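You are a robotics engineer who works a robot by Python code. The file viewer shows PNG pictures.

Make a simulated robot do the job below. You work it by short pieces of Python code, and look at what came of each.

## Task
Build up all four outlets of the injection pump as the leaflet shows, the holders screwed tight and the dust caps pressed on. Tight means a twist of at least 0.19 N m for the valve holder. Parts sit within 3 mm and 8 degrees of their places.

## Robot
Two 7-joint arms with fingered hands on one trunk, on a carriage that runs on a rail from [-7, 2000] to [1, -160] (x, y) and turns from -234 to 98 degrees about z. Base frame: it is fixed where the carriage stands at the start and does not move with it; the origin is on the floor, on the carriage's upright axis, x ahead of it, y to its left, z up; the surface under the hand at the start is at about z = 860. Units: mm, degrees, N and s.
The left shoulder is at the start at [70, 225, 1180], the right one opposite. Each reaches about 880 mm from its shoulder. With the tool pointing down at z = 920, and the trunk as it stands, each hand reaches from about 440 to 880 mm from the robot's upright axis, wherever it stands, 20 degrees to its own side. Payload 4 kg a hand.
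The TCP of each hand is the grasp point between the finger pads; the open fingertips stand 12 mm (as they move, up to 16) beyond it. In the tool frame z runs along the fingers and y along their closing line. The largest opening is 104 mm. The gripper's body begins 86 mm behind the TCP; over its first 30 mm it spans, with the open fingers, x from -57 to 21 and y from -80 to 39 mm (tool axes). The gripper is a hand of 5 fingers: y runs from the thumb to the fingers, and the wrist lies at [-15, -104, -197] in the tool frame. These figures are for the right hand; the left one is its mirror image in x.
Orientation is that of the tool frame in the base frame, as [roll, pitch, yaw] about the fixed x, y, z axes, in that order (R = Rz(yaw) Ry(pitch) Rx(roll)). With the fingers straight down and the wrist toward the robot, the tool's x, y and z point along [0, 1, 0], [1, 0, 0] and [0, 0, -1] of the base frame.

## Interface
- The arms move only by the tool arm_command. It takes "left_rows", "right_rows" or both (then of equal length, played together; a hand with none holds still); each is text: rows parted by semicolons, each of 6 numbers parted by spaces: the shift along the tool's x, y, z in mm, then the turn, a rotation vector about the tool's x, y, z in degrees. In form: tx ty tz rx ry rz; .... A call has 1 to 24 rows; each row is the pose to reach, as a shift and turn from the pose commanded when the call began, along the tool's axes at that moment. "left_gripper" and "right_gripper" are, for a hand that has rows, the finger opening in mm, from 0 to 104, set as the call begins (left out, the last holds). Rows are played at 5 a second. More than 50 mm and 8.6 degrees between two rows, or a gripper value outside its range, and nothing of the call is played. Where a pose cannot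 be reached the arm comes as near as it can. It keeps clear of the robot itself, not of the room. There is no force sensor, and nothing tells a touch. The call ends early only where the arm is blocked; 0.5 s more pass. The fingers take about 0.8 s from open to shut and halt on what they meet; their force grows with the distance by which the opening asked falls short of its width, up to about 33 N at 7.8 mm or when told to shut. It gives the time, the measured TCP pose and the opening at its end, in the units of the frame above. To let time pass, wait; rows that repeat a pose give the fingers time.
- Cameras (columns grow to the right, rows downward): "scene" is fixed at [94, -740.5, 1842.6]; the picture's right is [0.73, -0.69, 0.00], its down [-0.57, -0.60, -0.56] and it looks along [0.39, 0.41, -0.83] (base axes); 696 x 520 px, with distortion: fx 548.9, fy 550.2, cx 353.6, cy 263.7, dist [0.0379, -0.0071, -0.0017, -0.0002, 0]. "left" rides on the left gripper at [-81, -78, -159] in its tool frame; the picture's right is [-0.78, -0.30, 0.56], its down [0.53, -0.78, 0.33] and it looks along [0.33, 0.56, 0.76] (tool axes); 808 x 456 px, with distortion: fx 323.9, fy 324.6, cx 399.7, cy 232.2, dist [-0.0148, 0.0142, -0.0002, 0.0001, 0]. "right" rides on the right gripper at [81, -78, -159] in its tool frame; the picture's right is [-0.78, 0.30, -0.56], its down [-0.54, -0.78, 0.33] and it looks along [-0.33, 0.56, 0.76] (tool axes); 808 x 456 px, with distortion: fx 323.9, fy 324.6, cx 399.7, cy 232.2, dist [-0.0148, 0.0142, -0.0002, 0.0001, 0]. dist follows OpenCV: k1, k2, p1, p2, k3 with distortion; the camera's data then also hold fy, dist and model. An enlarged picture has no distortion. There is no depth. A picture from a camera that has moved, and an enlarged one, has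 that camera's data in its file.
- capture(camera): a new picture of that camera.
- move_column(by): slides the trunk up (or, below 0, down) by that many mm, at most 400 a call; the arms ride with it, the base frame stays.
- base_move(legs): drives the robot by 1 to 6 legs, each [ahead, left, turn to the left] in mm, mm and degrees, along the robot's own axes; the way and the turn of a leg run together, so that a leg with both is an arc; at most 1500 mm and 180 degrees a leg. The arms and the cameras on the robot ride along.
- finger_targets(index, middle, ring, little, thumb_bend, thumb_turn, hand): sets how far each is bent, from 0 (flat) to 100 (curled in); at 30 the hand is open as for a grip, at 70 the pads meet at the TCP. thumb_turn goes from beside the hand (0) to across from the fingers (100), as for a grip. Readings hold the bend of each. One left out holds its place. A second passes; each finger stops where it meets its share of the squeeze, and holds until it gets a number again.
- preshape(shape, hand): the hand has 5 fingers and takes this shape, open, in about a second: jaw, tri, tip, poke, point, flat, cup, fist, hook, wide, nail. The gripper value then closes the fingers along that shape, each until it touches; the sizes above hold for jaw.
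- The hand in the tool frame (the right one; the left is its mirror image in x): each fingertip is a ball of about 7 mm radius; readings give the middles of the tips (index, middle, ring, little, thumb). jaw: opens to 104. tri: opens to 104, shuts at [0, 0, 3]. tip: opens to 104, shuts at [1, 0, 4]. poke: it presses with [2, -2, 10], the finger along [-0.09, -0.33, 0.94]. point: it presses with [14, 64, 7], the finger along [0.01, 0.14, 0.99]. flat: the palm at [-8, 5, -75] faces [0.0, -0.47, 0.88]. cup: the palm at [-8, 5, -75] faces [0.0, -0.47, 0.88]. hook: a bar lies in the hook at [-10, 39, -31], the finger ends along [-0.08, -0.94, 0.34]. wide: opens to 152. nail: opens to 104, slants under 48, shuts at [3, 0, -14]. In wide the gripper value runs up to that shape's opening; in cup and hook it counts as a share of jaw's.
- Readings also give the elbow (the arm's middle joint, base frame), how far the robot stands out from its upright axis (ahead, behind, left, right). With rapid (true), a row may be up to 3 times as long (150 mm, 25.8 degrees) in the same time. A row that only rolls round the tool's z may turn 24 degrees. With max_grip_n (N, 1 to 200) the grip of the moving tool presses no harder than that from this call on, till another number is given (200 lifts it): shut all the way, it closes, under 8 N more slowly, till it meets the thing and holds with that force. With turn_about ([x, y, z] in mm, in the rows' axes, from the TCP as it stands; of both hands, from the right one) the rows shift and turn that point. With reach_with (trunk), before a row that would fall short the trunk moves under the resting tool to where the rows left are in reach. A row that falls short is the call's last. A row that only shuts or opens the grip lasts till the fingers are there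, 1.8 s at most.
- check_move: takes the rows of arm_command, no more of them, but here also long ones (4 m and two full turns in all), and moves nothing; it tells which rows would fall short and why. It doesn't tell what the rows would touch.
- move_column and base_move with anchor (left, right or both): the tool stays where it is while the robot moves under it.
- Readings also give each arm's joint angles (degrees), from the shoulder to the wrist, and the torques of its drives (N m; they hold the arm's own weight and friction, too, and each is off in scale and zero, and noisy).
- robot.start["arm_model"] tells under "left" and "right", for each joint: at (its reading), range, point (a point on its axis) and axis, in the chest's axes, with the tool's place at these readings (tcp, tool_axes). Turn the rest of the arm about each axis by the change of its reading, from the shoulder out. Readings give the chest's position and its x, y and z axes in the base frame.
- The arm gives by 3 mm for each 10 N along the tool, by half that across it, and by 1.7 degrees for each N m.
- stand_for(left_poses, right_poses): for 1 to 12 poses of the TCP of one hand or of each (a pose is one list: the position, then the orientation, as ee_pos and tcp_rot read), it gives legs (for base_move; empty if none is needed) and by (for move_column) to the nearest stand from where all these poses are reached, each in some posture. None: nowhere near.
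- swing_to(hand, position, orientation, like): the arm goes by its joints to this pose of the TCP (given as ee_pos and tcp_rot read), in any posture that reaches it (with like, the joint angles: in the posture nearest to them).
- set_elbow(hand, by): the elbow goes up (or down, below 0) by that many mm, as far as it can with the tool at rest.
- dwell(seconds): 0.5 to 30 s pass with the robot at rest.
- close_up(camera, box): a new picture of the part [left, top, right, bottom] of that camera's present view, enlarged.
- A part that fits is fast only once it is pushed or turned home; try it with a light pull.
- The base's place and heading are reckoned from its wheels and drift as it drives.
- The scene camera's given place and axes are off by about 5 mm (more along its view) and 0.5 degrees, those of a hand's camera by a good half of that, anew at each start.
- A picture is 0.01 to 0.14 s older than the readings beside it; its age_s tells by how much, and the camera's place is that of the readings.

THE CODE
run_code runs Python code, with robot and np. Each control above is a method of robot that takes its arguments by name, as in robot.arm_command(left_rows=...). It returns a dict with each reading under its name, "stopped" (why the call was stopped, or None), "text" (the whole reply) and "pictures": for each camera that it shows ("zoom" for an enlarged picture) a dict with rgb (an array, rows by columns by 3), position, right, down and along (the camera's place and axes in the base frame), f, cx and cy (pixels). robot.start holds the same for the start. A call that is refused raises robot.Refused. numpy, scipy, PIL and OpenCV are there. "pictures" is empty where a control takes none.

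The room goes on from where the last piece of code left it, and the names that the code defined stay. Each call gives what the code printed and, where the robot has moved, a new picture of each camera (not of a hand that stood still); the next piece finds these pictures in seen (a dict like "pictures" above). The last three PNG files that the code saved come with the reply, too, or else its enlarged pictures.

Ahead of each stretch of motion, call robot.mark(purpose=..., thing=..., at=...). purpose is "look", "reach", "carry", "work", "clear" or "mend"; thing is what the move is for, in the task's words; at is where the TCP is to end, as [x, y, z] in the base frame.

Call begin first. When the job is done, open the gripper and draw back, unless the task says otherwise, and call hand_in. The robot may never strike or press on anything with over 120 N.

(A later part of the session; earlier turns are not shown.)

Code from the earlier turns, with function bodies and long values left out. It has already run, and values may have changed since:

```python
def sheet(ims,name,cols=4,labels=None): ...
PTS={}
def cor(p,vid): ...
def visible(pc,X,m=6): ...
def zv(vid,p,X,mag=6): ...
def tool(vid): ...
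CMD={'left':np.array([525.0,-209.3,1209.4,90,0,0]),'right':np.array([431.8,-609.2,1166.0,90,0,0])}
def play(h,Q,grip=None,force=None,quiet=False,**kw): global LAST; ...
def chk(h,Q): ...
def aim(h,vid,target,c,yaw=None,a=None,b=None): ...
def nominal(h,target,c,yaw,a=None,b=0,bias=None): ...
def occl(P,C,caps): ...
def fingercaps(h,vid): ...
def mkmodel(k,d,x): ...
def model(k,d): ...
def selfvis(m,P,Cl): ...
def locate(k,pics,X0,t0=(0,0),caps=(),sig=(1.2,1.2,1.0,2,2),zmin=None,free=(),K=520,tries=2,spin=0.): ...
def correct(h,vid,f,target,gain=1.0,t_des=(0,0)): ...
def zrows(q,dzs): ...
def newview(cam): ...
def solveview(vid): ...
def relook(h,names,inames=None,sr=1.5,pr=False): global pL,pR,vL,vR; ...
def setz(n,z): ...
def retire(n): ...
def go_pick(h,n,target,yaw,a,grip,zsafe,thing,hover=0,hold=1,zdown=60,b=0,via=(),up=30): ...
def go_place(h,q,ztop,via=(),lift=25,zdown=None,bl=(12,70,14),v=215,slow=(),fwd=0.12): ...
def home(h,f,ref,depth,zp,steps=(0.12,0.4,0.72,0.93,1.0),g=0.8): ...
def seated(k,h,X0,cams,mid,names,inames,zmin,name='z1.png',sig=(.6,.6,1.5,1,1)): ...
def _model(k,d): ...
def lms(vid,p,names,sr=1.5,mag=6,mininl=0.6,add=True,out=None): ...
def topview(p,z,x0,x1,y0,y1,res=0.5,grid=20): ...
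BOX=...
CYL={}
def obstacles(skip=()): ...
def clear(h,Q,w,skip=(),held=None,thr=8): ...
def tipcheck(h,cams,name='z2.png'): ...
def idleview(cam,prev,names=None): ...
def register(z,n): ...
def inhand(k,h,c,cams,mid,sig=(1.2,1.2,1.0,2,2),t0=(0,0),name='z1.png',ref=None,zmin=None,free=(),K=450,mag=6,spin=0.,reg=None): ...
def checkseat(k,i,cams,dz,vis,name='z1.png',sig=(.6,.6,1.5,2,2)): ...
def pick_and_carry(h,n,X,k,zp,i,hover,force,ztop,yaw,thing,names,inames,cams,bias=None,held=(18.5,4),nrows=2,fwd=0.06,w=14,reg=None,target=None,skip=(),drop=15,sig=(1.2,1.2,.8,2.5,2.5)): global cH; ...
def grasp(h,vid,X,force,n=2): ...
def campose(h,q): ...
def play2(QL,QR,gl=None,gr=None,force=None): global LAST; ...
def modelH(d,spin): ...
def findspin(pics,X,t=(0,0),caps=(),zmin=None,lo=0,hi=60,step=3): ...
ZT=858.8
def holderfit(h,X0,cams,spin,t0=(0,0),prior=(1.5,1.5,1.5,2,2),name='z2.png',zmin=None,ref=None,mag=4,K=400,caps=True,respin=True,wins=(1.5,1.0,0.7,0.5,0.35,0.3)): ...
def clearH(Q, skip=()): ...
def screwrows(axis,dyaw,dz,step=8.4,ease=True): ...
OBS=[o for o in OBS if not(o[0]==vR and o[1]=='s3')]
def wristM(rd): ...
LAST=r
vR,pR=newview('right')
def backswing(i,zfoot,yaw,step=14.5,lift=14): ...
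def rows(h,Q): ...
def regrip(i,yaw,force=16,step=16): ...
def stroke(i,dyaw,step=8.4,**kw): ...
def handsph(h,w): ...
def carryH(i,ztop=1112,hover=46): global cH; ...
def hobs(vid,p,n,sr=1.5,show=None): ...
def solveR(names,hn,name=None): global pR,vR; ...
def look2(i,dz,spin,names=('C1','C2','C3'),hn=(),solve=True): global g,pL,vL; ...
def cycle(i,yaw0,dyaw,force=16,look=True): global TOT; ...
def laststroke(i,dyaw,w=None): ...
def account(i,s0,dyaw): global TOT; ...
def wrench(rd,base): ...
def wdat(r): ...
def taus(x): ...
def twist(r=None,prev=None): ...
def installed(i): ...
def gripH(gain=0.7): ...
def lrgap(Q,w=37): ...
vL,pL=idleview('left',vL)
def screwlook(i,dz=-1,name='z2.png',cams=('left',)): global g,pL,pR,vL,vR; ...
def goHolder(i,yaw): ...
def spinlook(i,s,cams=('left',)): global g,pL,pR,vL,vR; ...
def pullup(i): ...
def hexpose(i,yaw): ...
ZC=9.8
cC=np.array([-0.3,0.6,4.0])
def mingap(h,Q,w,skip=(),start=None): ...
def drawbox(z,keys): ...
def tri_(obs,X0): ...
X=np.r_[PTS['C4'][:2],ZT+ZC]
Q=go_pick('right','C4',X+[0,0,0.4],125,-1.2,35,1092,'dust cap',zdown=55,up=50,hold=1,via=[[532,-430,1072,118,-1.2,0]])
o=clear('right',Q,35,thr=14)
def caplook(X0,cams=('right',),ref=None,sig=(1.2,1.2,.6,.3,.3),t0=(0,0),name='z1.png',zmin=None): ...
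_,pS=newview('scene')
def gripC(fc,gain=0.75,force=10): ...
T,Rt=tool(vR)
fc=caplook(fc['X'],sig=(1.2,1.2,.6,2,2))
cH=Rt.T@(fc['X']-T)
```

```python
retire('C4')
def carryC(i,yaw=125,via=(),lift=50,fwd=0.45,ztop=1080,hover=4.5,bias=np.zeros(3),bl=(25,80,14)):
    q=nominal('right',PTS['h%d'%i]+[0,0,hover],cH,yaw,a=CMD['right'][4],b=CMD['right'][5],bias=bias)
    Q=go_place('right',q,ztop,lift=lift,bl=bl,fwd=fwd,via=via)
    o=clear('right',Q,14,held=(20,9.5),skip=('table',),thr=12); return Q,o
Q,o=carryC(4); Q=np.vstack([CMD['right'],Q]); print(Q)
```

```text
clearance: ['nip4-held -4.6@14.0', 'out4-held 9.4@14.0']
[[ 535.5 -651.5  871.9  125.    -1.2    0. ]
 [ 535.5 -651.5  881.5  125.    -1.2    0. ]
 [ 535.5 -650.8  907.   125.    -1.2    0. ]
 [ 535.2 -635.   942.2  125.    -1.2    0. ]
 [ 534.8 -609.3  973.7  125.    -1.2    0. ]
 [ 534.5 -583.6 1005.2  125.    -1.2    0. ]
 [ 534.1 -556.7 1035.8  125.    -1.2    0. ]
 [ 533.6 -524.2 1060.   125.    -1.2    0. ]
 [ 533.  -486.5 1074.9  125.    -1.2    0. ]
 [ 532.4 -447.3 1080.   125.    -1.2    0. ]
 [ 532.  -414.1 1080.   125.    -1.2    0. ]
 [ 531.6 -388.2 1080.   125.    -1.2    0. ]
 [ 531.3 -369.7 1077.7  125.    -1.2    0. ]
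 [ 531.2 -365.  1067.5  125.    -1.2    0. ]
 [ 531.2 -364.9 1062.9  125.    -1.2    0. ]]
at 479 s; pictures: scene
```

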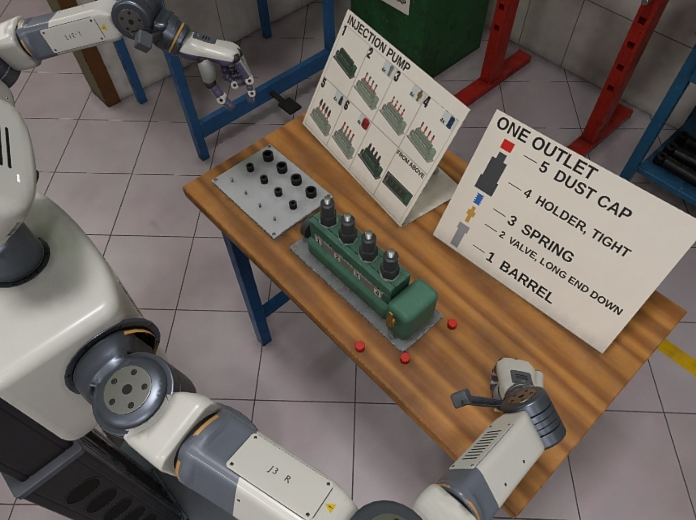

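```python
robot.mark(purpose='carry',thing='dust cap',at=(Q[-1,:3]-[0,0,16]).tolist())
r=play('right',Q); print(r['right_fingertips'])
def solveL():
    global vL,pL
    vL,pL=idleview('left',vL); OBS[:]=[o for o in OBS if o[0]!=vL]; out=([],[])
    lms(vL,pL,['C1','C2','d1'],sr=1.2,mininl=0.35,out=out); hobs(vL,pL,'h1',1.0,out); print(out[1],solveview(vL))
def seenR(i):
    v,p=newview('right'); pc=cor(p,v)
    return [n for n in ('h1','h2','h3','h4') if visible(pc,PTS[n]-[0,0,69],15) and visible(pc,PTS[n],15)]
def hoverlook(i,t0=(0,0),sig=(1.2,1.2,1.,2,2)):
    solveL(); solveR([],seenR(i),'z3.png'); T,Rt=tool(vR); X0=T+Rt@cH
    fr=caplook(X0,('right',),ref=PTS['h%d'%i],sig=sig,name='z1.png',t0=t0)
    f=caplook(fr['X'],('left','right'),ref=PTS['h%d'%i],sig=(.8,.8,.8,1.5,1.5),t0=fr['t'],name='z2.png')
    print('rim in tool',Rt.T@(f['X']-T),cH); return f
fc=hoverlook(4)
```

```text
t 482.4 n 15 stop None cmd [ 531.2 -364.9 1062.9  125.    -1.2    0. ] err [ 0.7  0.6 -1.7] [ 0.1 -0.  -0.2] w 10.7 [8.6, 11.5, 3.6] [-1.2, -14.7, 3.5] chest [0.7, -157.5, 1184.5]
[[8.6, 11.5, 3.6], [-9.2, 12.1, 3.7], [-24.5, -3.7, -65.2], [-37.5, -5.1, -71.4], [-1.2, -14.7, 3.5]]
['L193 C1 r8.49 i0.82', 'L193 C2 r8.50 i0.77', 'L193 d1 r19.56 i0.51', 'h1 i0.77'] {'C1': 0.2, 'C2': 0.1, 'd1': 1.2, 'h1m': 0.7}
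['h1 i0.89', 'h2 i0.89', 'h3 i0.85', 'h4 i0.80'] {'h1m': 0.4, 'h2m': 0.3, 'h3m': 0.2, 'h4m': 0.5} true-cmd [0.2 0.5 0. ]
('right',) inl [0.92] tilt [-3.21 -2.19] off [ 1.46 -0.58  4.91] sd [0.21 0.07 0.27 0.29 0.32]
('left', 'right') inl [0.94, 0.95] tilt [-3.21 -2.09] off [ 0.61 -0.47  6.11] sd [0.06 0.06 0.05 0.23 0.25]
rim in tool [-1.6 -0.5 13. ] [-0.6 -0.2 14.6]
at 482 s; pictures: scene, right, z3.png, z1.png, z2.png
```

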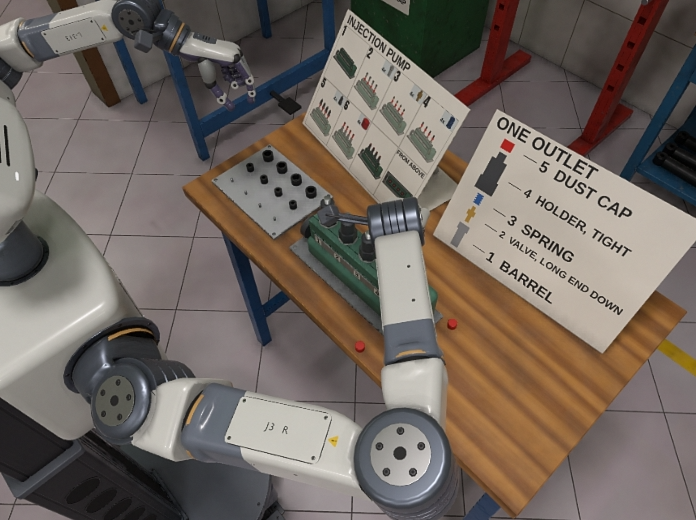

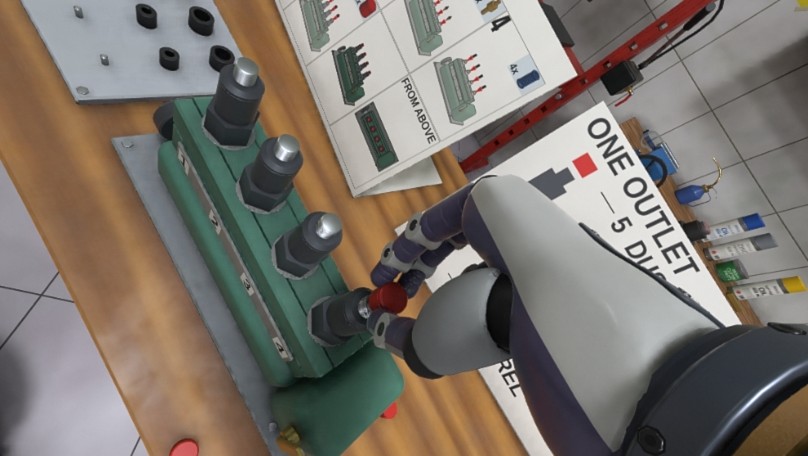

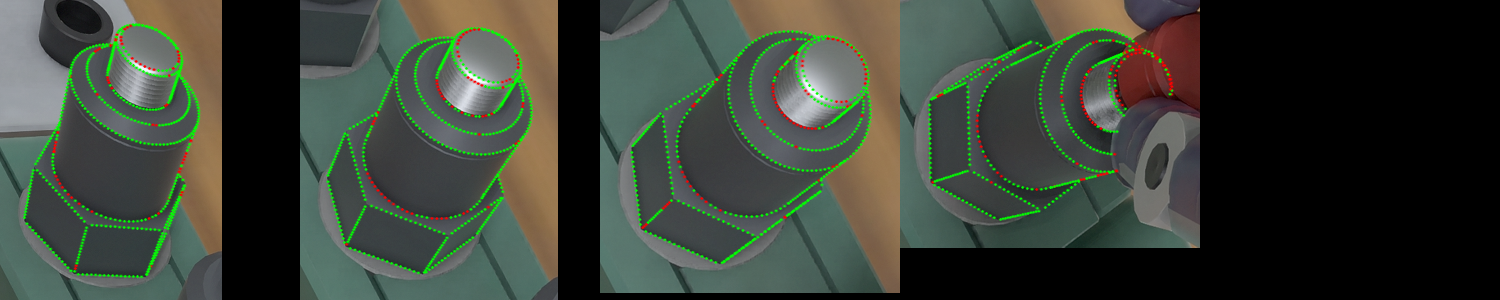

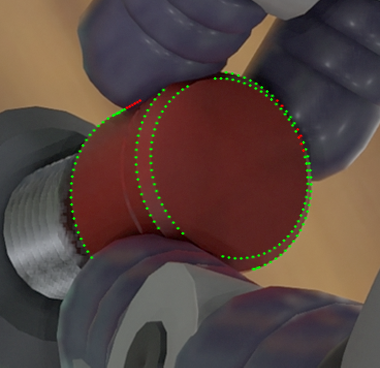

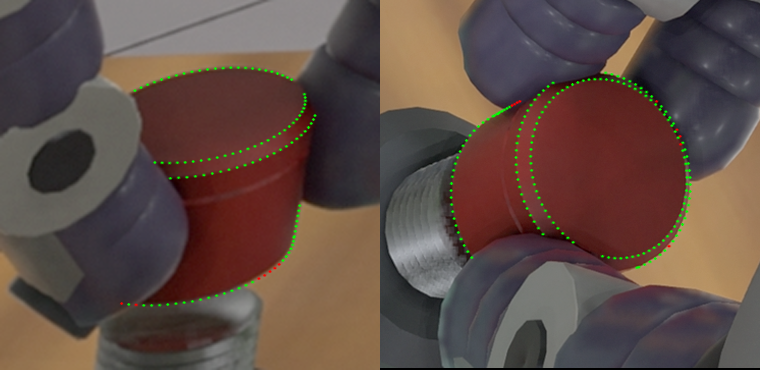

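```python
q,c=correct('right',vR,fc,PTS['h4']+[0,0,1.2],gain=1.0); print(q-CMD['right'])
q0=CMD['right'].copy(); Q=np.array([q0+(q-q0)*np.array([u,u,w,u,u,u]) for u,w in ((.45,.15),(.9,.55),(1,.9),(1,1))])
r=play('right',Q); cH=c
fc=hoverlook(4,sig=(1,1,1,1.5,1.5))
```

```text
[-0.1 -0.3 -4.8  0.  -0.1  3.8]
t 483.4 n 4 stop None cmd [ 531.1 -365.2 1058.   125.    -1.3    3.8] err [-0.3  2.1  0.6] [-0.1  0.2 -0. ] w 10.7 [8.6, 11.5, 3.6] [-1.2, -14.7, 3.5] chest [0.8, -157.4, 1184.5]
['L195 C1 r8.48 i0.82', 'L195 C2 r8.50 i0.80', 'L195 d1 r19.54 i0.53', 'h1 i0.77'] {'C1': 0.3, 'C2': 0.1, 'd1': 1.1, 'h1m': 0.7}
['h1 i0.87', 'h2 i0.88', 'h3 i0.85', 'h4 i0.76'] {'h1m': 0.2, 'h2m': 0.2, 'h3m': 0.2, 'h4m': 0.5} true-cmd [1.2 0.8 0.7]
('right',) inl [0.95] tilt [-0.11  0.14] off [1.56 0.25 0.8 ] sd [0.2  0.06 0.27 0.29 0.31]
('left', 'right') inl [0.94, 0.93] tilt [-0.23  0.33] off [1.16 0.26 1.33] sd [0.06 0.05 0.05 0.23 0.26]
rim in tool [-1.8 -0.2 13.5] [-1.6 -0.5 13. ]
at 483 s; pictures: scene, right, z3.png, z1.png, z2.png
```

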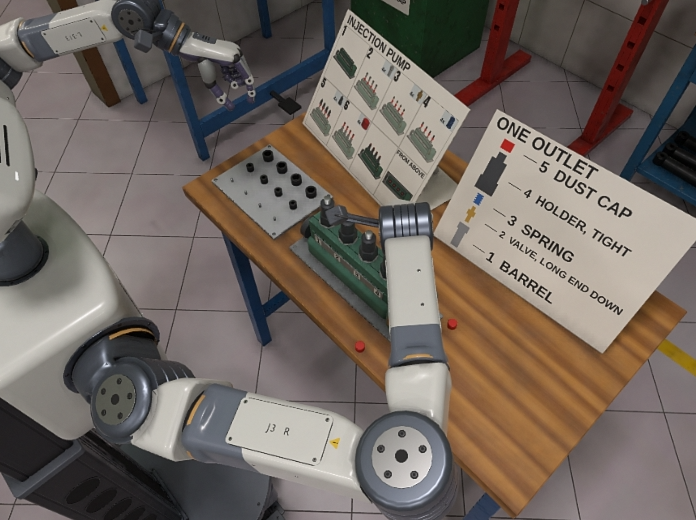

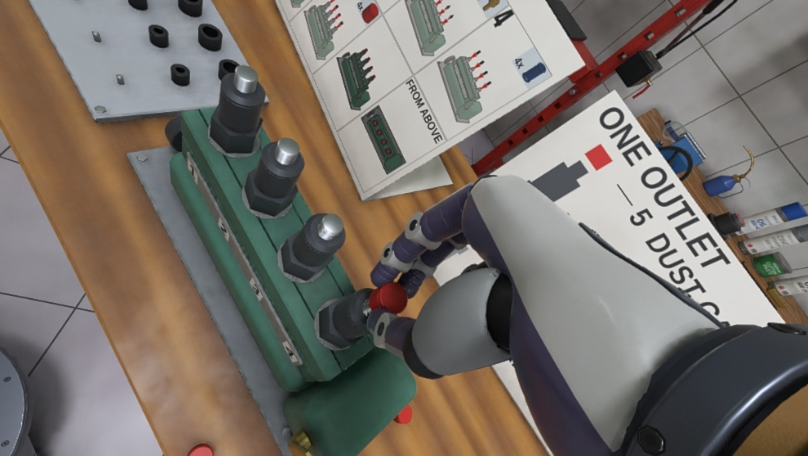

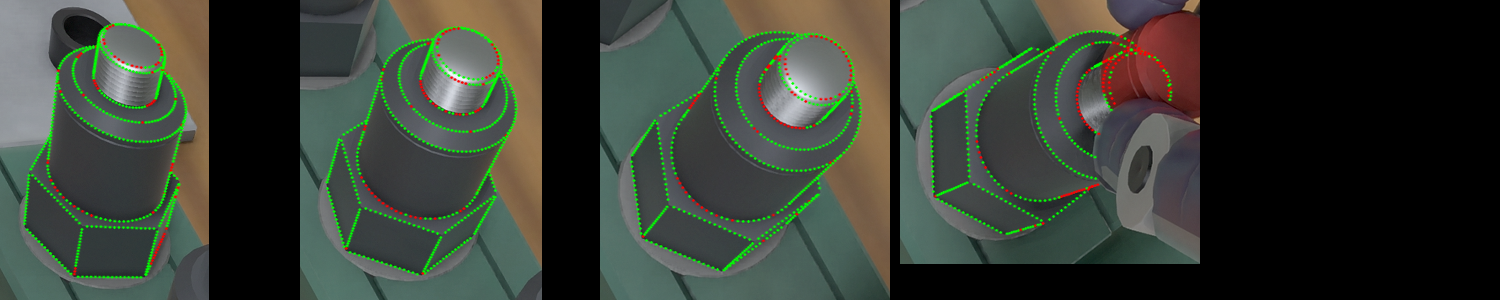

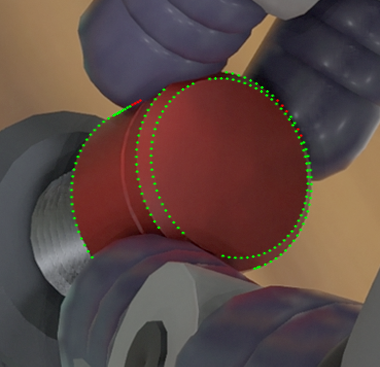

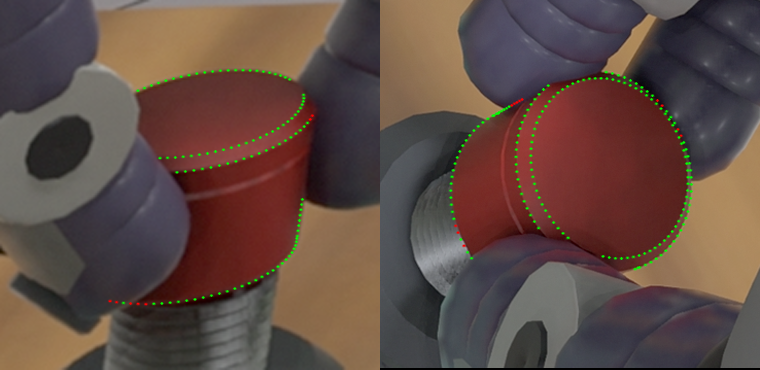

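```python
q=CMD['right'].copy(); q[:2]-=[1.15,0.25]
r=play('right',zrows(q,np.array([-0.2,-1.5,-4.5,-7.5,-9.3])))
print(wristM(LAST)[0],r['right_fingertips'])
fc=hoverlook(4,sig=(1,1,1.5,2,2))
```

```text
t 484.8 n 5 stop None cmd [ 529.9 -365.4 1048.7  125.    -1.3    3.8] err [ 1.9  0.9 -0.2] [-0.1  0.2 -0. ] w 10.8 [8.6, 11.5, 3.6] [-1.2, -14.7, 3.5] chest [0.6, -157.4, 1184.5]
[-0.7  0.1 -0. ] [[8.6, 11.5, 3.6], [-9.2, 12.1, 3.7], [-24.5, -3.7, -65.2], [-37.5, -5.1, -71.4], [-1.2, -14.7, 3.5]]
['L197 C1 r8.48 i0.86', 'L197 C2 r8.51 i0.77', 'L197 d1 r19.56 i0.51', 'h1 i0.79'] {'C1': 0.2, 'C2': 0.2, 'd1': 1.1, 'h1m': 0.6}
['h1 i0.88', 'h2 i0.89', 'h3 i0.85', 'h4 i0.71'] {'h1m': 0.4, 'h2m': 0.2, 'h3m': 0.2, 'h4m': 0.5} true-cmd [0.8 0.2 0.7]
('right',) inl [0.94] tilt [ 0.26 -0.05] off [ 0.13 -0.49 -8.49] sd [0.21 0.06 0.29 0.29 0.32]
('left', 'right') inl [0.94, 0.96] tilt [0.27 0.03] off [-0.42 -0.42 -7.57] sd [0.07 0.06 0.05 0.24 0.26]
rim in tool [-1.6 -0.2 13.1] [-1.6 -0.5 13. ]
at 485 s; pictures: scene, right, z3.png, z1.png, z2.png
```

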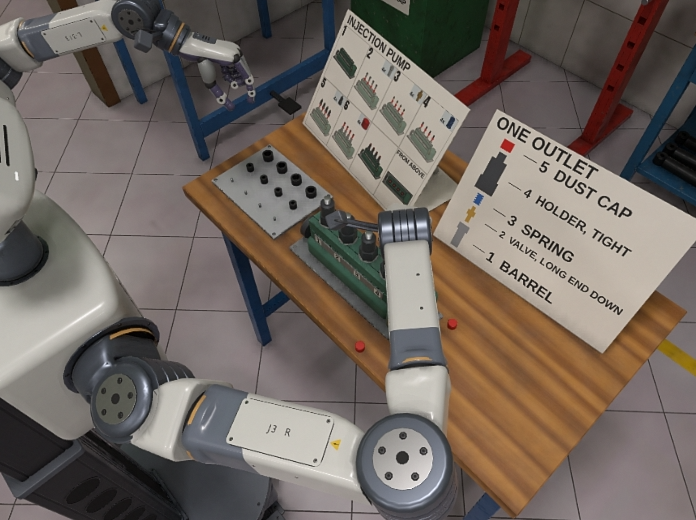

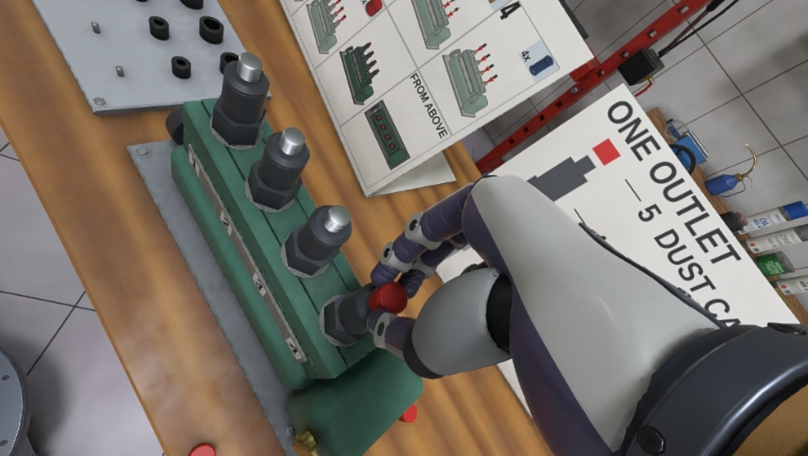

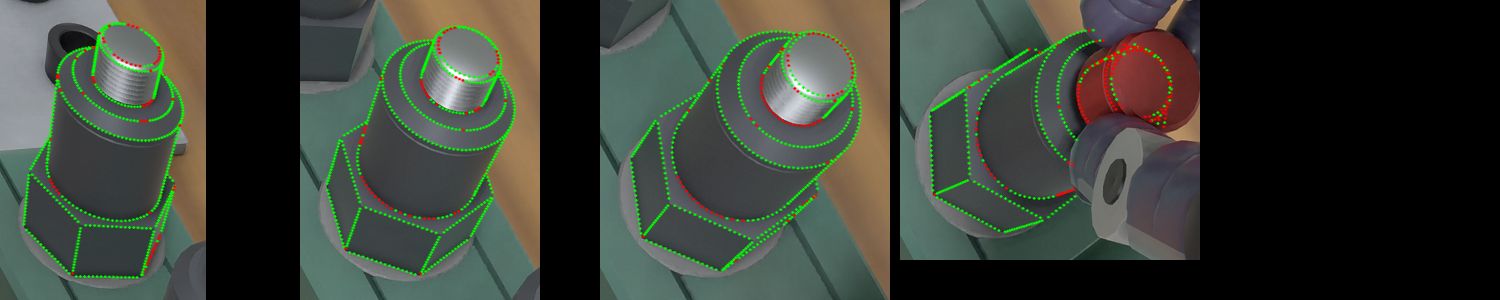

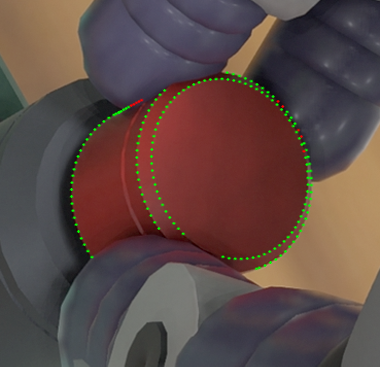

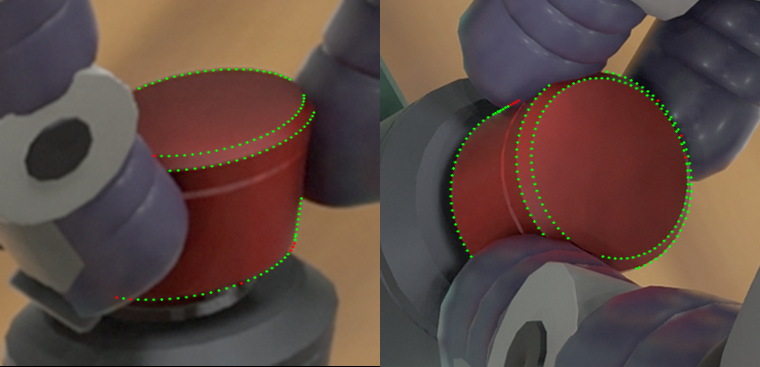

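```python
q=CMD['right'].copy(); q[:2]+=[0.3,0.3]
robot.mark(purpose='work',thing='dust cap',at=(q[:3]-[0,0,8]).tolist())
r=play('right',zrows(q,np.array([-0.5,-2.5,-5,-7,-8])),grip=0,force=16)
print(wristM(LAST)[0],r['right_fingertips'])
fc=hoverlook(4,sig=(1,1,2.,2,2))
```

```text
t 486.0 n 5 stop None cmd [ 530.2 -365.1 1040.7  125.    -1.3    3.8] err [-0.1  0.6  4.8] [-0.1 -0.   0.1] w 11.5 [8.8, 10.6, 3.9] [-1.4, -13.1, 2.6] chest [-1.5, -156.7, 1184.2]
[-0.2  0.1 -0. ] [[8.8, 10.6, 3.9], [-9.2, 12.1, 3.7], [-24.5, -3.7, -65.2], [-37.5, -5.1, -71.4], [-1.4, -13.1, 2.6]]
['L199 C1 r8.48 i0.85', 'L199 C2 r8.50 i0.72', 'L199 d1 r19.44 i0.46', 'h1 i0.79'] {'C1': 0.1, 'C2': 0.2, 'd1': 1.5, 'h1m': 0.7}
['h1 i0.87', 'h2 i0.90', 'h3 i0.87', 'h4 i0.73'] {'h1m': 0.3, 'h2m': 0.2, 'h3m': 0.2, 'h4m': 0.7} true-cmd [0.8 0.7 4.3]
('right',) inl [0.95] tilt [0.   0.27] off [  0.53   0.45 -11.88] sd [0.23 0.07 0.32 0.35 0.35]
('left', 'right') inl [0.83, 0.93] tilt [-0.15  0.56] off [  0.13   0.45 -11.34] sd [0.08 0.06 0.06 0.27 0.29]
rim in tool [-1.6  0.  12.5] [-1.6 -0.5 13. ]
at 486 s; pictures: scene, right, z3.png, z1.png, z2.png
```

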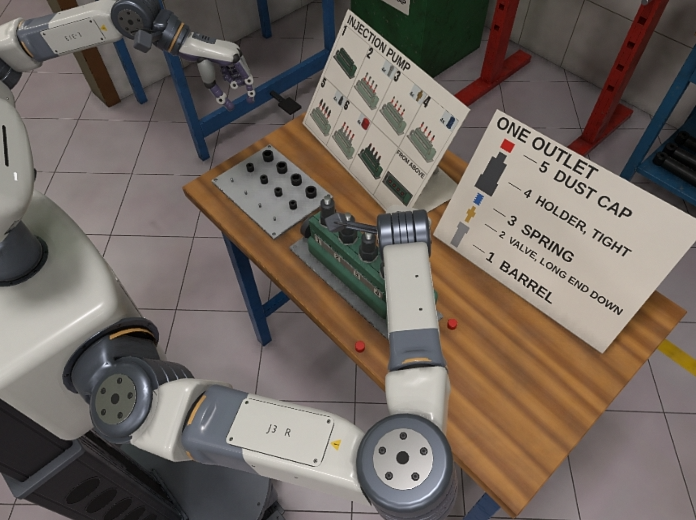

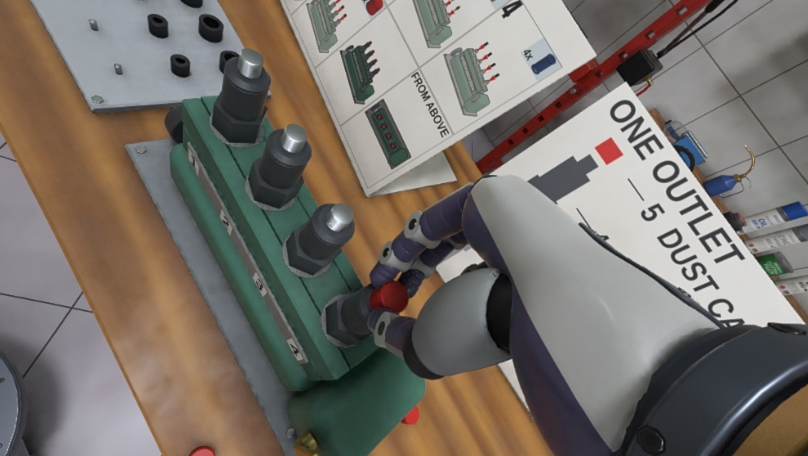

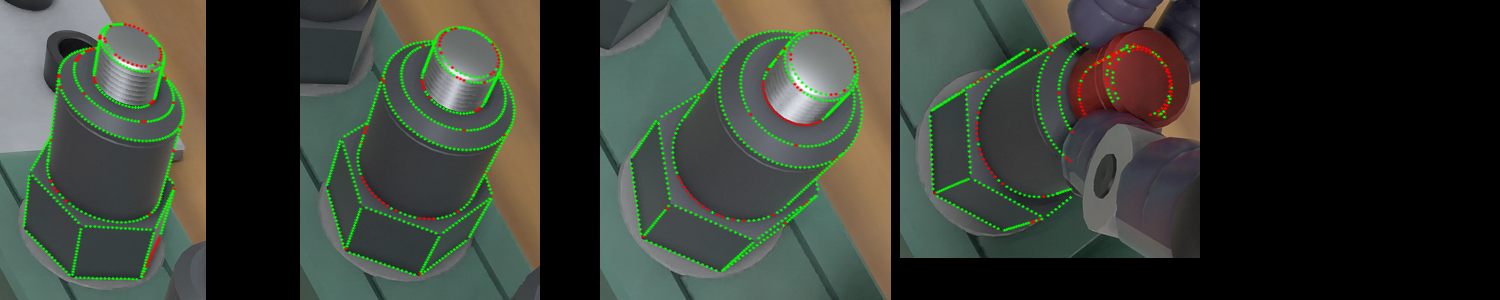

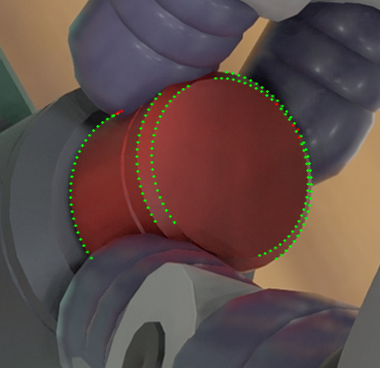

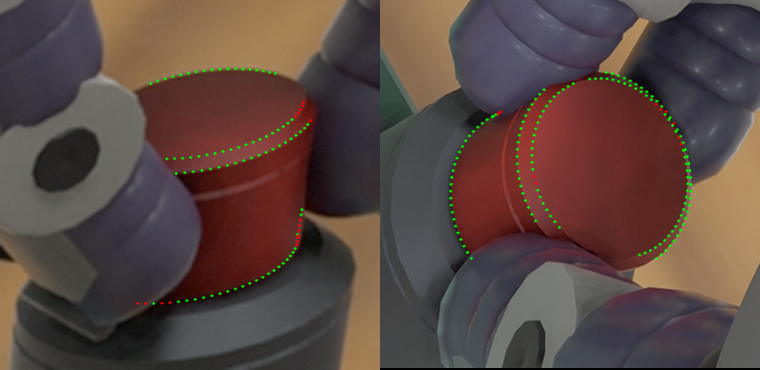

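```python
r=play('right',zrows(CMD['right'],np.array([-1.5,-3.2,-4.2])),grip=0,force=19)
print(wristM(LAST)[0],r['right_fingertips'])
fc=hoverlook(4,sig=(1,1,1.5,2,2))
```

```text
t 486.9 n 3 stop None cmd [ 530.2 -365.1 1036.5  125.    -1.3    3.8] err [-0.1  1.   8.5] [-0.1 -0.5 -0.1] w 10.6 [7.9, 9.3, 4.0] [-1.4, -13.1, 2.6] chest [-1.9, -157.1, 1184.9]
[ 0.1 -0.3  0.2] [[7.9, 9.3, 4.0], [-9.2, 12.1, 3.7], [-24.5, -3.7, -65.2], [-37.5, -5.1, -71.4], [-1.4, -13.1, 2.6]]
['L201 C1 r8.47 i0.86', 'L201 C2 r8.47 i0.76', 'L201 d1 r19.49 i0.54', 'h1 i0.78'] {'C1': 0.3, 'C2': 0.5, 'd1': 1.1, 'h1m': 0.8}
['h1 i0.85', 'h2 i0.88', 'h3 i0.85', 'h4 i0.77'] {'h1m': 0.7, 'h2m': 0.4, 'h3m': 0.4, 'h4m': 1.2} true-cmd [0.8 1.1 7.8]
('right',) inl [0.93] tilt [0.07 0.02] off [  0.63   0.41 -12.09] sd [0.23 0.08 0.31 0.39 0.37]
('left', 'right') inl [0.8, 0.95] tilt [-0.13  0.2 ] off [  0.3    0.38 -11.62] sd [0.08 0.07 0.07 0.3  0.3 ]
rim in tool [-2.1 -0.2 12.1] [-1.6 -0.5 13. ]
at 487 s; pictures: scene, z3.png, z1.png, z2.png
```

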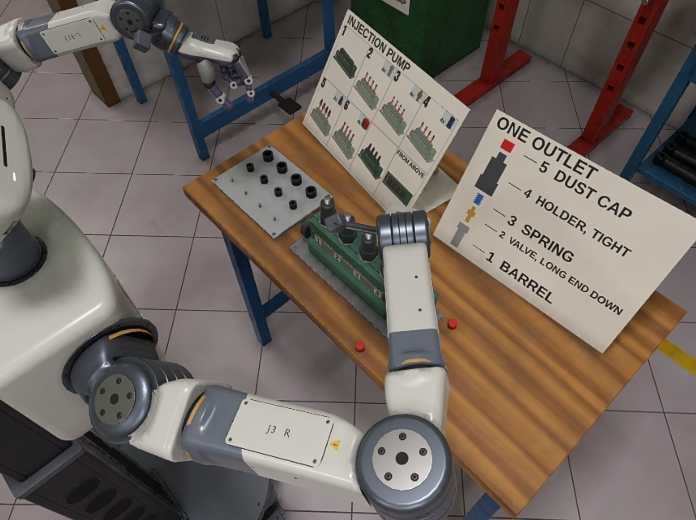

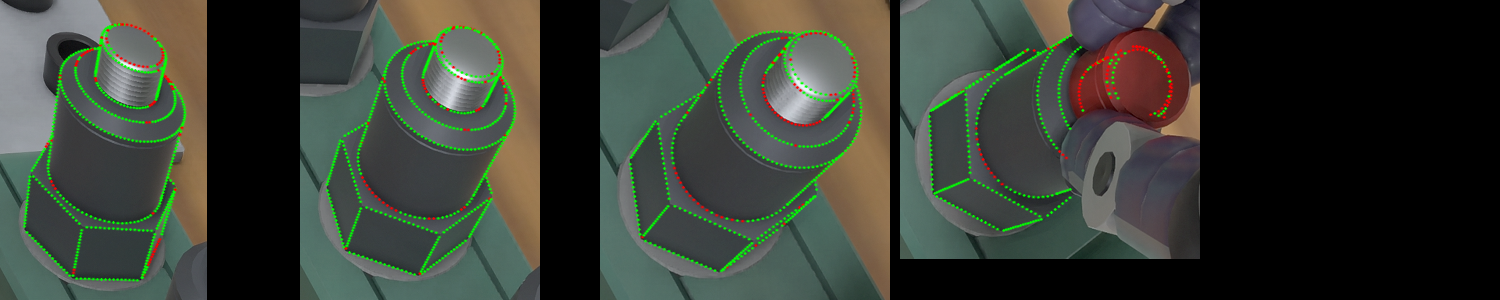

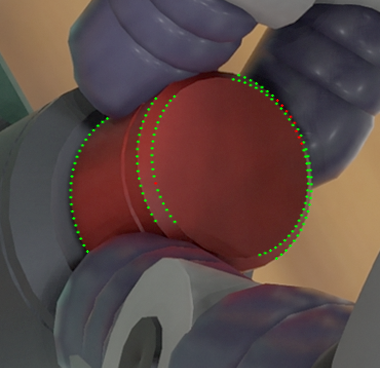

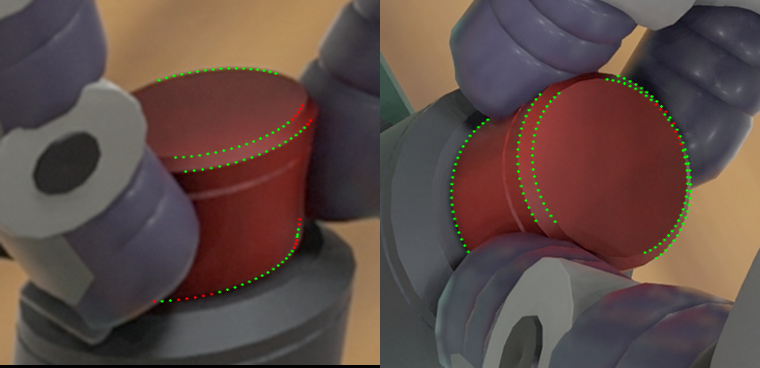

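```python
r=play('right',zrows(CMD['right'],np.array([3.5,7.3])))
print(wristM(LAST)[0],r['right_fingertips'])
r=play('right',zrows(CMD['right'],np.array([0,0,1.5,3.2])),grip=0,force=3)
print(wristM(LAST)[0],r['right_fingertips'])
solveL(); solveR([],seenR(4))
f=caplook(PTS['h4']+[0,0,-10.5],('left','right'),ref=PTS['h4'],sig=(.8,.8,2.,1.5,1.5),name='z2.png'); T,Rt=tool(vR); print(Rt.T@(f['X']-T))
```

```text
t 487.5 n 2 stop None cmd [ 530.2 -365.1 1043.8  125.    -1.3    3.8] err [-0.4  0.8  2. ] [-0.1 -0.  -0.1] w 10.3 [7.9, 9.3, 4.0] [-1.4, -13.1, 2.6] chest [-0.1, -156.5, 1185.0]
[-0.3  0.3 -0.3] [[7.9, 9.3, 4.0], [-9.2, 12.1, 3.7], [-24.5, -3.7, -65.2], [-37.5, -5.1, -71.4], [-1.4, -13.1, 2.6]]
t 488.8 n 4 stop None cmd [ 530.2 -365.1 1047.   125.    -1.3    3.8] err [0.6 1.3 0.1] [-0.2  0.2 -0.1] w 10.2 [8.6, 11.8, 3.7] [-0.3, -15.4, 3.1] chest [0.3, -156.5, 1185.1]
[-0.9  0.3 -0.2] [[8.6, 11.8, 3.7], [-9.7, 12.2, 4.7], [-25.5, -5.5, -63.9], [-36.5, -7.2, -67.5], [-0.3, -15.4, 3.1]]
['L203 C1 r8.48 i0.87', 'L203 C2 r8.51 i0.74', 'L203 d1 r19.52 i0.53', 'h1 i0.77'] {'C1': 0.5, 'C2': 0.5, 'd1': 1.6, 'h1m': 0.6}
['h1 i0.90', 'h2 i0.88', 'h3 i0.87', 'h4 i0.70'] {'h1m': 0.2, 'h2m': 0.3, 'h3m': 0.2, 'h4m': 0.2} true-cmd [1.  0.9 0.1]
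('left', 'right') inl [0.74, 0.92] tilt [-0.02  0.16] off [ -0.09  -0.07 -10.9 ] sd [0.07 0.05 0.06 0.25 0.3 ]
[-2.1 -0.8 14.1]
at 489 s; pictures: scene, z2.png
```

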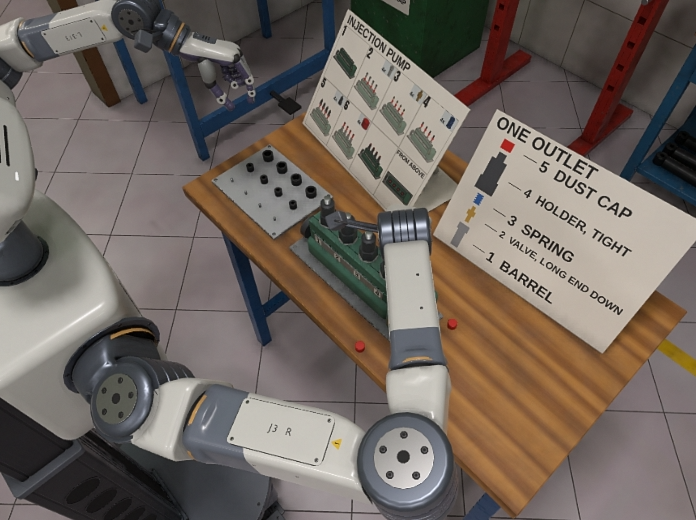

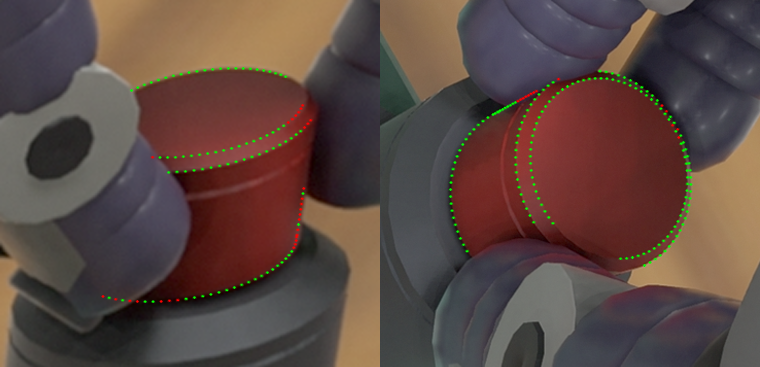

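```python
r=play('right',zrows(CMD['right'],np.array([1.5,3.2])))
print(wristM(LAST)[0],r['right_fingertips'])
solveL(); solveR([],seenR(4))
f=caplook(PTS['h4']+[0,0,-10],('left','right'),ref=PTS['h4'],sig=(.8,.8,2.,1.5,1.5),name='z2.png'); T,Rt=tool(vR); print(Rt.T@(f['X']-T))
```

```text
t 489.7 n 2 stop None cmd [ 530.2 -365.1 1050.2  125.    -1.3    3.8] err [ 1.7  1.2 -1.2] [-0.2  0.2 -0.1] w 9.4 [8.9, 10.8, 4.5] [0.9, -16.2, 3.4] chest [1.0, -156.7, 1185.5]
[-1.1  0.2 -0.1] [[8.9, 10.8, 4.5], [-8.7, 13.4, 3.5], [-24.5, -5.6, -61.5], [-36.1, -7.0, -67.2], [0.9, -16.2, 3.4]]
['L205 C1 r8.49 i0.81', 'L205 C2 r8.51 i0.76', 'L205 d1 r19.56 i0.53', 'h1 i0.77'] {'C1': 0.3, 'C2': 0.4, 'd1': 1.0, 'h1m': 0.4}
['h1 i0.88', 'h2 i0.88', 'h3 i0.87', 'h4 i0.71'] {'h1m': 0.2, 'h2m': 0.1, 'h3m': 0.1, 'h4m': 0.4} true-cmd [ 1.1  0.7 -0.9]
('left', 'right') inl [0.73, 0.95] tilt [-0.    0.06] off [ -0.08  -0.06 -10.83] sd [0.07 0.05 0.06 0.25 0.3 ]
[-2.  -0.7 16.3]
at 490 s; pictures: scene, z2.png
```

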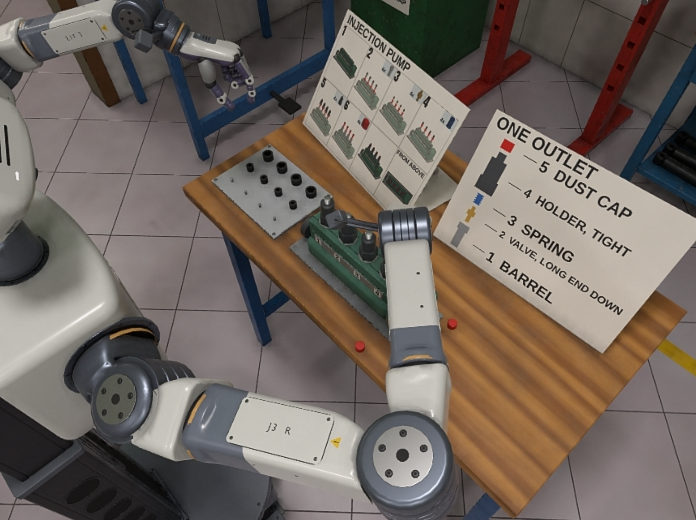

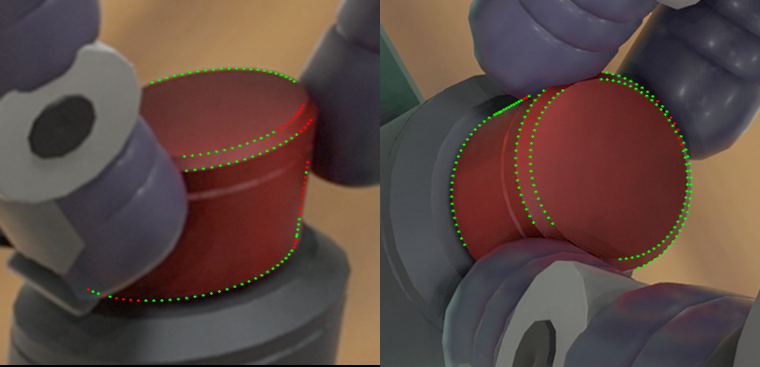

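```python
CYL['nip4']=(PTS['o4'][:2],9.5,1030,1048); CAPPED={4}
X=np.r_[PTS['C3'][:2],ZT+ZC]
Q=go_pick('right','C3',X+[0,-0.8,-0.3],105,-1.2,33,1078,'dust cap',zdown=120,up=25,hold=1); o=clear('right',Q,33,thr=16); print(Q)
```

```text
clearance: ['table-ttip 3.0@11.0', 'nip4-mtip 6.9@0.0', 'C3-ttip 6.9@10.4', 'out4-mtip 11.5@0.0']
[[ 530.2 -365.1 1050.2  125.    -1.3    3.8]
 [ 530.2 -365.1 1059.8  125.    -1.3    3.8]
 [ 536.4 -378.8 1068.9  122.9   -1.3    3.4]
 [ 550.6 -410.  1048.3  118.    -1.3    2.5]
 [ 565.3 -442.2 1026.9  113.    -1.3    1.5]
 [ 578.4 -471.  1000.4  108.5   -1.2    0.7]
 [ 586.5 -488.9  964.4  105.8   -1.2    0.1]
 [ 588.7 -493.8  925.7  105.    -1.2    0. ]
 [ 588.7 -493.8  897.   105.    -1.2    0. ]
 [ 588.7 -493.8  879.3  105.    -1.2    0. ]
 [ 588.7 -493.8  872.7  105.    -1.2    0. ]]
at 490 s; pictures: scene
```

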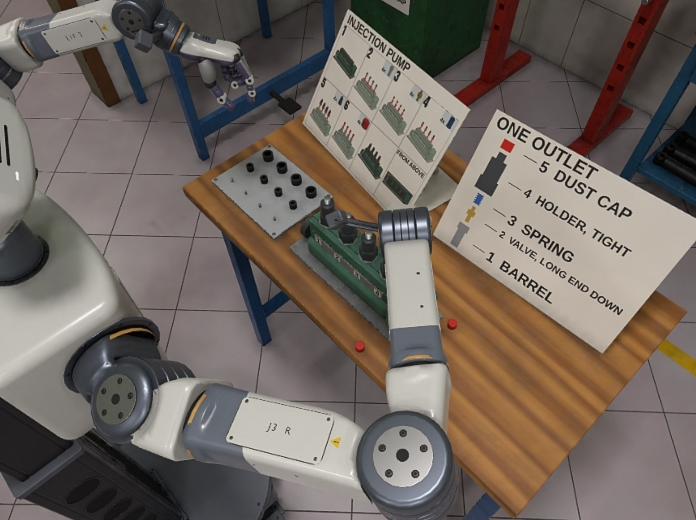

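```python
robot.mark(purpose='reach',thing='dust cap',at=Q[-1,:3].tolist())
r=play('right',Q,grip=33,force=15)
solveR(['C1','C2'],[]); T,Rt=tool(vR)
fc=caplook(PTS['C3']-[0,0,14.6],sig=(1.5,1.5,.8,.3,.3)); print('cap in tool',Rt.T@(fc['X']+[0,0,ZC]-T))
solveL(); f=caplook(PTS['h4']+[0,0,-10.8],('left',),ref=PTS['h4'],sig=(.1,.1,1.,.5,.5),name='z2.png')
```

```text
t 493.2 n 11 stop None cmd [ 588.7 -493.8  872.7  105.    -1.2    0. ] err [0.5 1.9 1. ] [ 0.3 -0.   0.1] w 31.3 [9.1, 23.3, 3.8] [0.0, -24.5, 2.9] chest [-0.8, -157.0, 1183.8]
[] None true-cmd [0.4 1.2 0.9]
('right',) inl [0.99] tilt [-0.06 -0.1 ] off [-1.02 -0.19 -0.08] sd [0.13 0.08 0.22 0.12 0.13]
cap in tool [-0.4 -1.1  4.7]
['L208 C1 r8.49 i0.83', 'L208 C2 r8.52 i0.85', 'L208 d1 r19.56 i0.58', 'h1 i0.79'] {'C1': 0.4, 'C2': 0.4, 'd1': 1.1, 'h1m': 0.6}
('left',) inl [0.92] tilt [ 0.08 -0.03] off [ -0.3   -0.1  -10.97] sd [0.04 0.05 0.05 0.19 0.17]
at 493 s; pictures: scene, right, z1.png, z2.png
```

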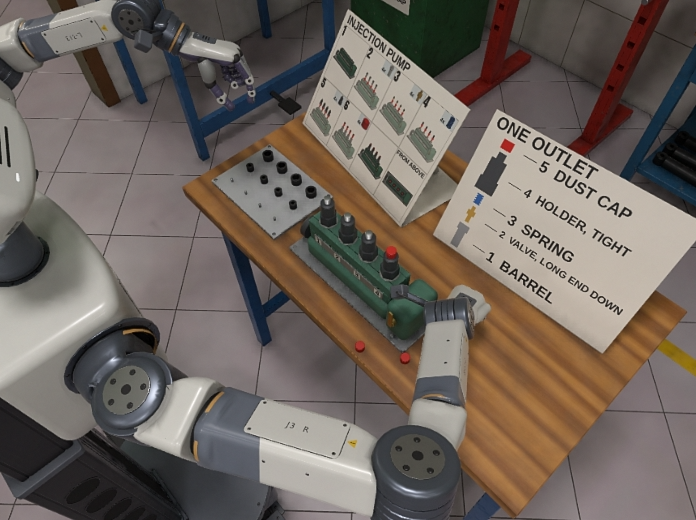

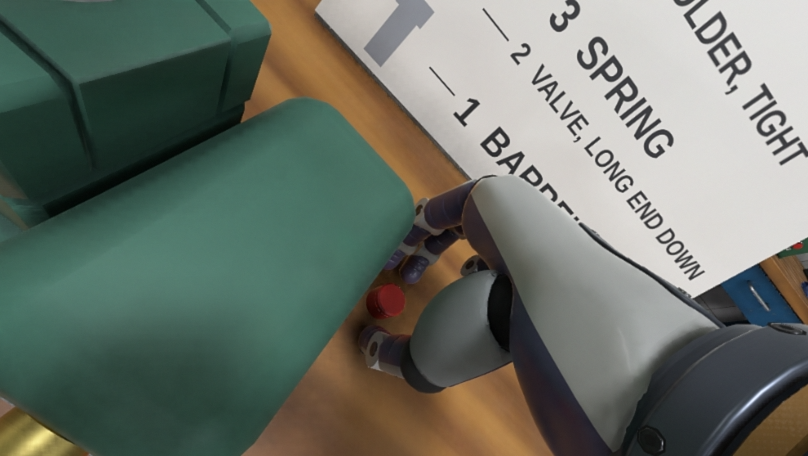

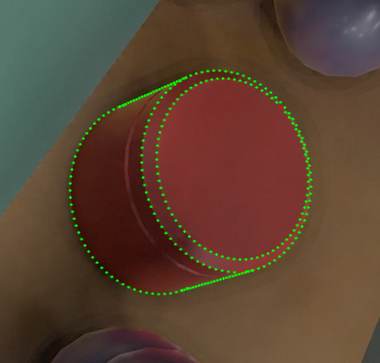

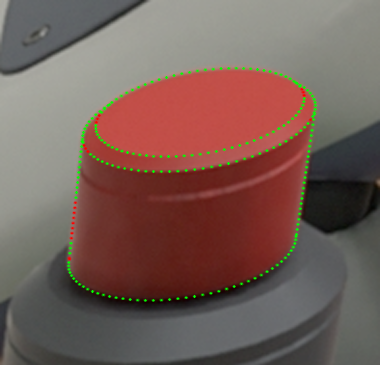

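```python
r=play('right',[CMD['right']],grip=0,force=15); print(r['right_fingertips']); retire('C3')
vR,pR=newview('right'); T,Rt=tool(vR)
fc=caplook(fc['X'],sig=(1.2,1.2,.8,2,2)); cH=Rt.T@(fc['X']-T); print('cap rim in tool',cH)
Q,o=carryC(3,yaw=122,lift=130,fwd=0.25,ztop=1082,bl=(50,45,14),hover=3.5,bias=np.array([0.4,0.5,0])); print(Q)
```

```text
t 494.6 n 1 stop None cmd [ 588.7 -493.8  872.7  105.    -1.2    0. ] err [0.3 1.8 0.7] [0.1 0.  0. ] w 7.8 [8.7, 8.5, 4.8] [-0.3, -13.6, 2.3] chest [-0.8, -157.0, 1183.8]
[[8.7, 8.5, 4.8], [-9.1, 13.2, 3.8], [-25.4, -7.3, -57.3], [-36.0, -8.1, -64.4], [-0.3, -13.6, 2.3]]
('right',) inl [0.94] tilt [-0.95  1.04] off [ 1.27 -1.95  0.21] sd [0.21 0.12 0.27 0.34 0.48]
cap rim in tool [-2.6 -0.5 14.1]
clearance: ['nip4-held 11.7@8.6', 'nip3-held -6.1@13.0', 'out3-held 7.9@13.0']
[[ 588.7 -493.8  882.4  105.    -1.2    0. ]
 [ 588.7 -493.8  908.5  105.    -1.2    0. ]
 [ 588.7 -493.8  948.2  105.    -1.2    0. ]
 [ 587.7 -490.4  989.2  105.3   -1.2    0. ]
 [ 583.7 -477.8 1028.   106.4   -1.2    0. ]
 [ 576.8 -455.6 1061.7  108.4   -1.2    0. ]
 [ 566.  -421.1 1080.3  111.6   -1.2    0. ]
 [ 554.  -382.8 1082.   115.    -1.2    0. ]
 [ 543.9 -350.4 1082.   117.9   -1.2    0. ]
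 [ 536.  -325.  1082.   120.2   -1.2    0. ]
 [ 530.6 -308.  1077.4  121.8   -1.2    0. ]
 [ 529.9 -305.5 1066.1  122.    -1.2    0. ]
 [ 529.9 -305.5 1061.4  122.    -1.2    0. ]]
at 495 s; pictures: scene, right, z1.png
```

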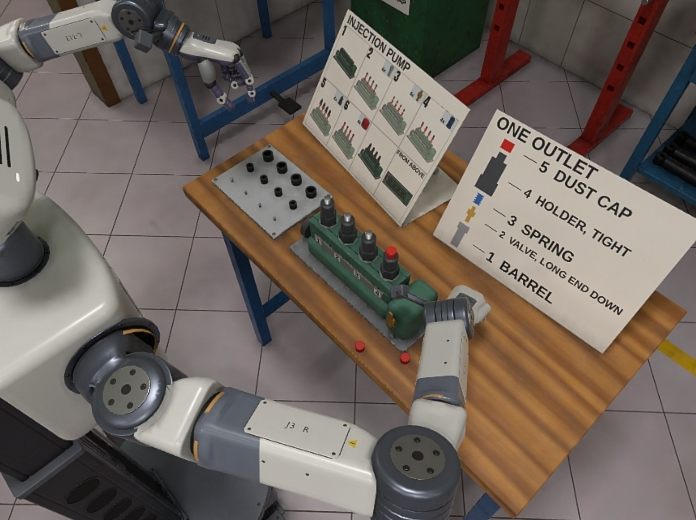

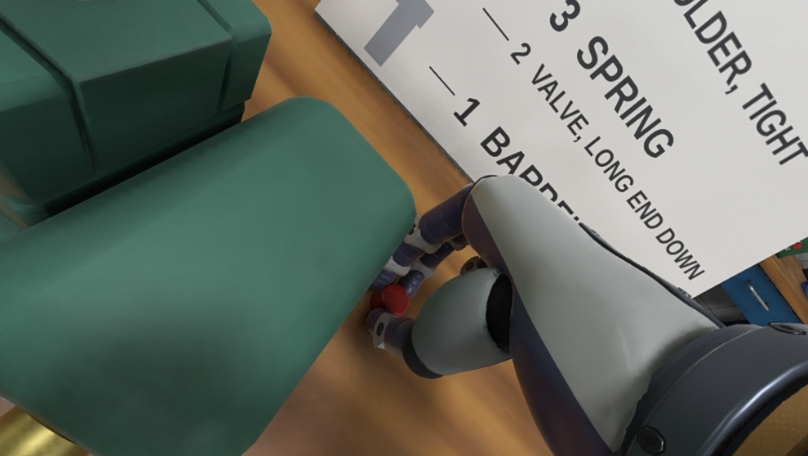

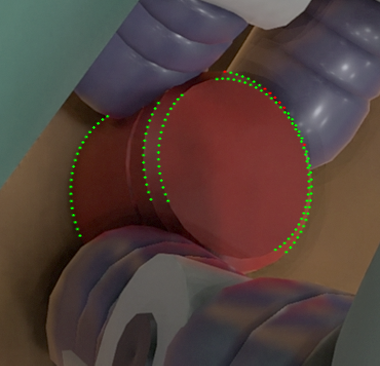

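```python
robot.mark(purpose='carry',thing='dust cap',at=(Q[-1,:3]-[0,0,15]).tolist())
r=play('right',Q,grip=0,force=12); print(r['right_fingertips'])
def seenR(i):
    v,p=newview('right'); pc=cor(p,v)
    return [n for n in ('h1','h2','h3','h4') if visible(pc,PTS[n]-[0,0,69],15) and visible(pc,PTS[n],15) and int(n[1])<=i]
fc=hoverlook(3)
```

```text
t 497.7 n 13 stop None cmd [ 529.9 -305.5 1061.4  122.    -1.2    0. ] err [0.  0.2 0.2] [-0.   0.2 -0.1] w 9.3 [8.6, 6.5, 4.9] [1.0, -12.2, 2.2] chest [0.2, -157.1, 1185.0]
[[8.6, 6.5, 4.9], [-9.5, 15.0, 3.4], [-25.6, -4.5, -64.8], [-37.3, -4.6, -69.8], [1.0, -12.2, 2.2]]
['L210 C1 r8.49 i0.82', 'L210 C2 r8.52 i0.74', 'L210 d1 r19.54 i0.53', 'h1 i0.78'] {'C1': 0.3, 'C2': 0.3, 'd1': 1.0, 'h1m': 0.4}
['h1 i0.87', 'h2 i0.87', 'h3 i0.82'] {'h1m': 0.4, 'h2m': 0.1, 'h3m': 0.5} true-cmd [ 1.  -0.6 -0. ]
('right',) inl [0.95] tilt [0.85 2.97] off [2.16 0.17 3.6 ] sd [0.25 0.14 0.32 0.63 0.45]
('left', 'right') inl [0.88, 0.95] tilt [1.03 2.98] off [1.49 0.4  4.57] sd [0.08 0.1  0.08 0.45 0.35]
rim in tool [-1.9  1.1 13.1] [-2.6 -0.5 14.1]
at 498 s; pictures: scene, right, z3.png, z1.png, z2.png
```

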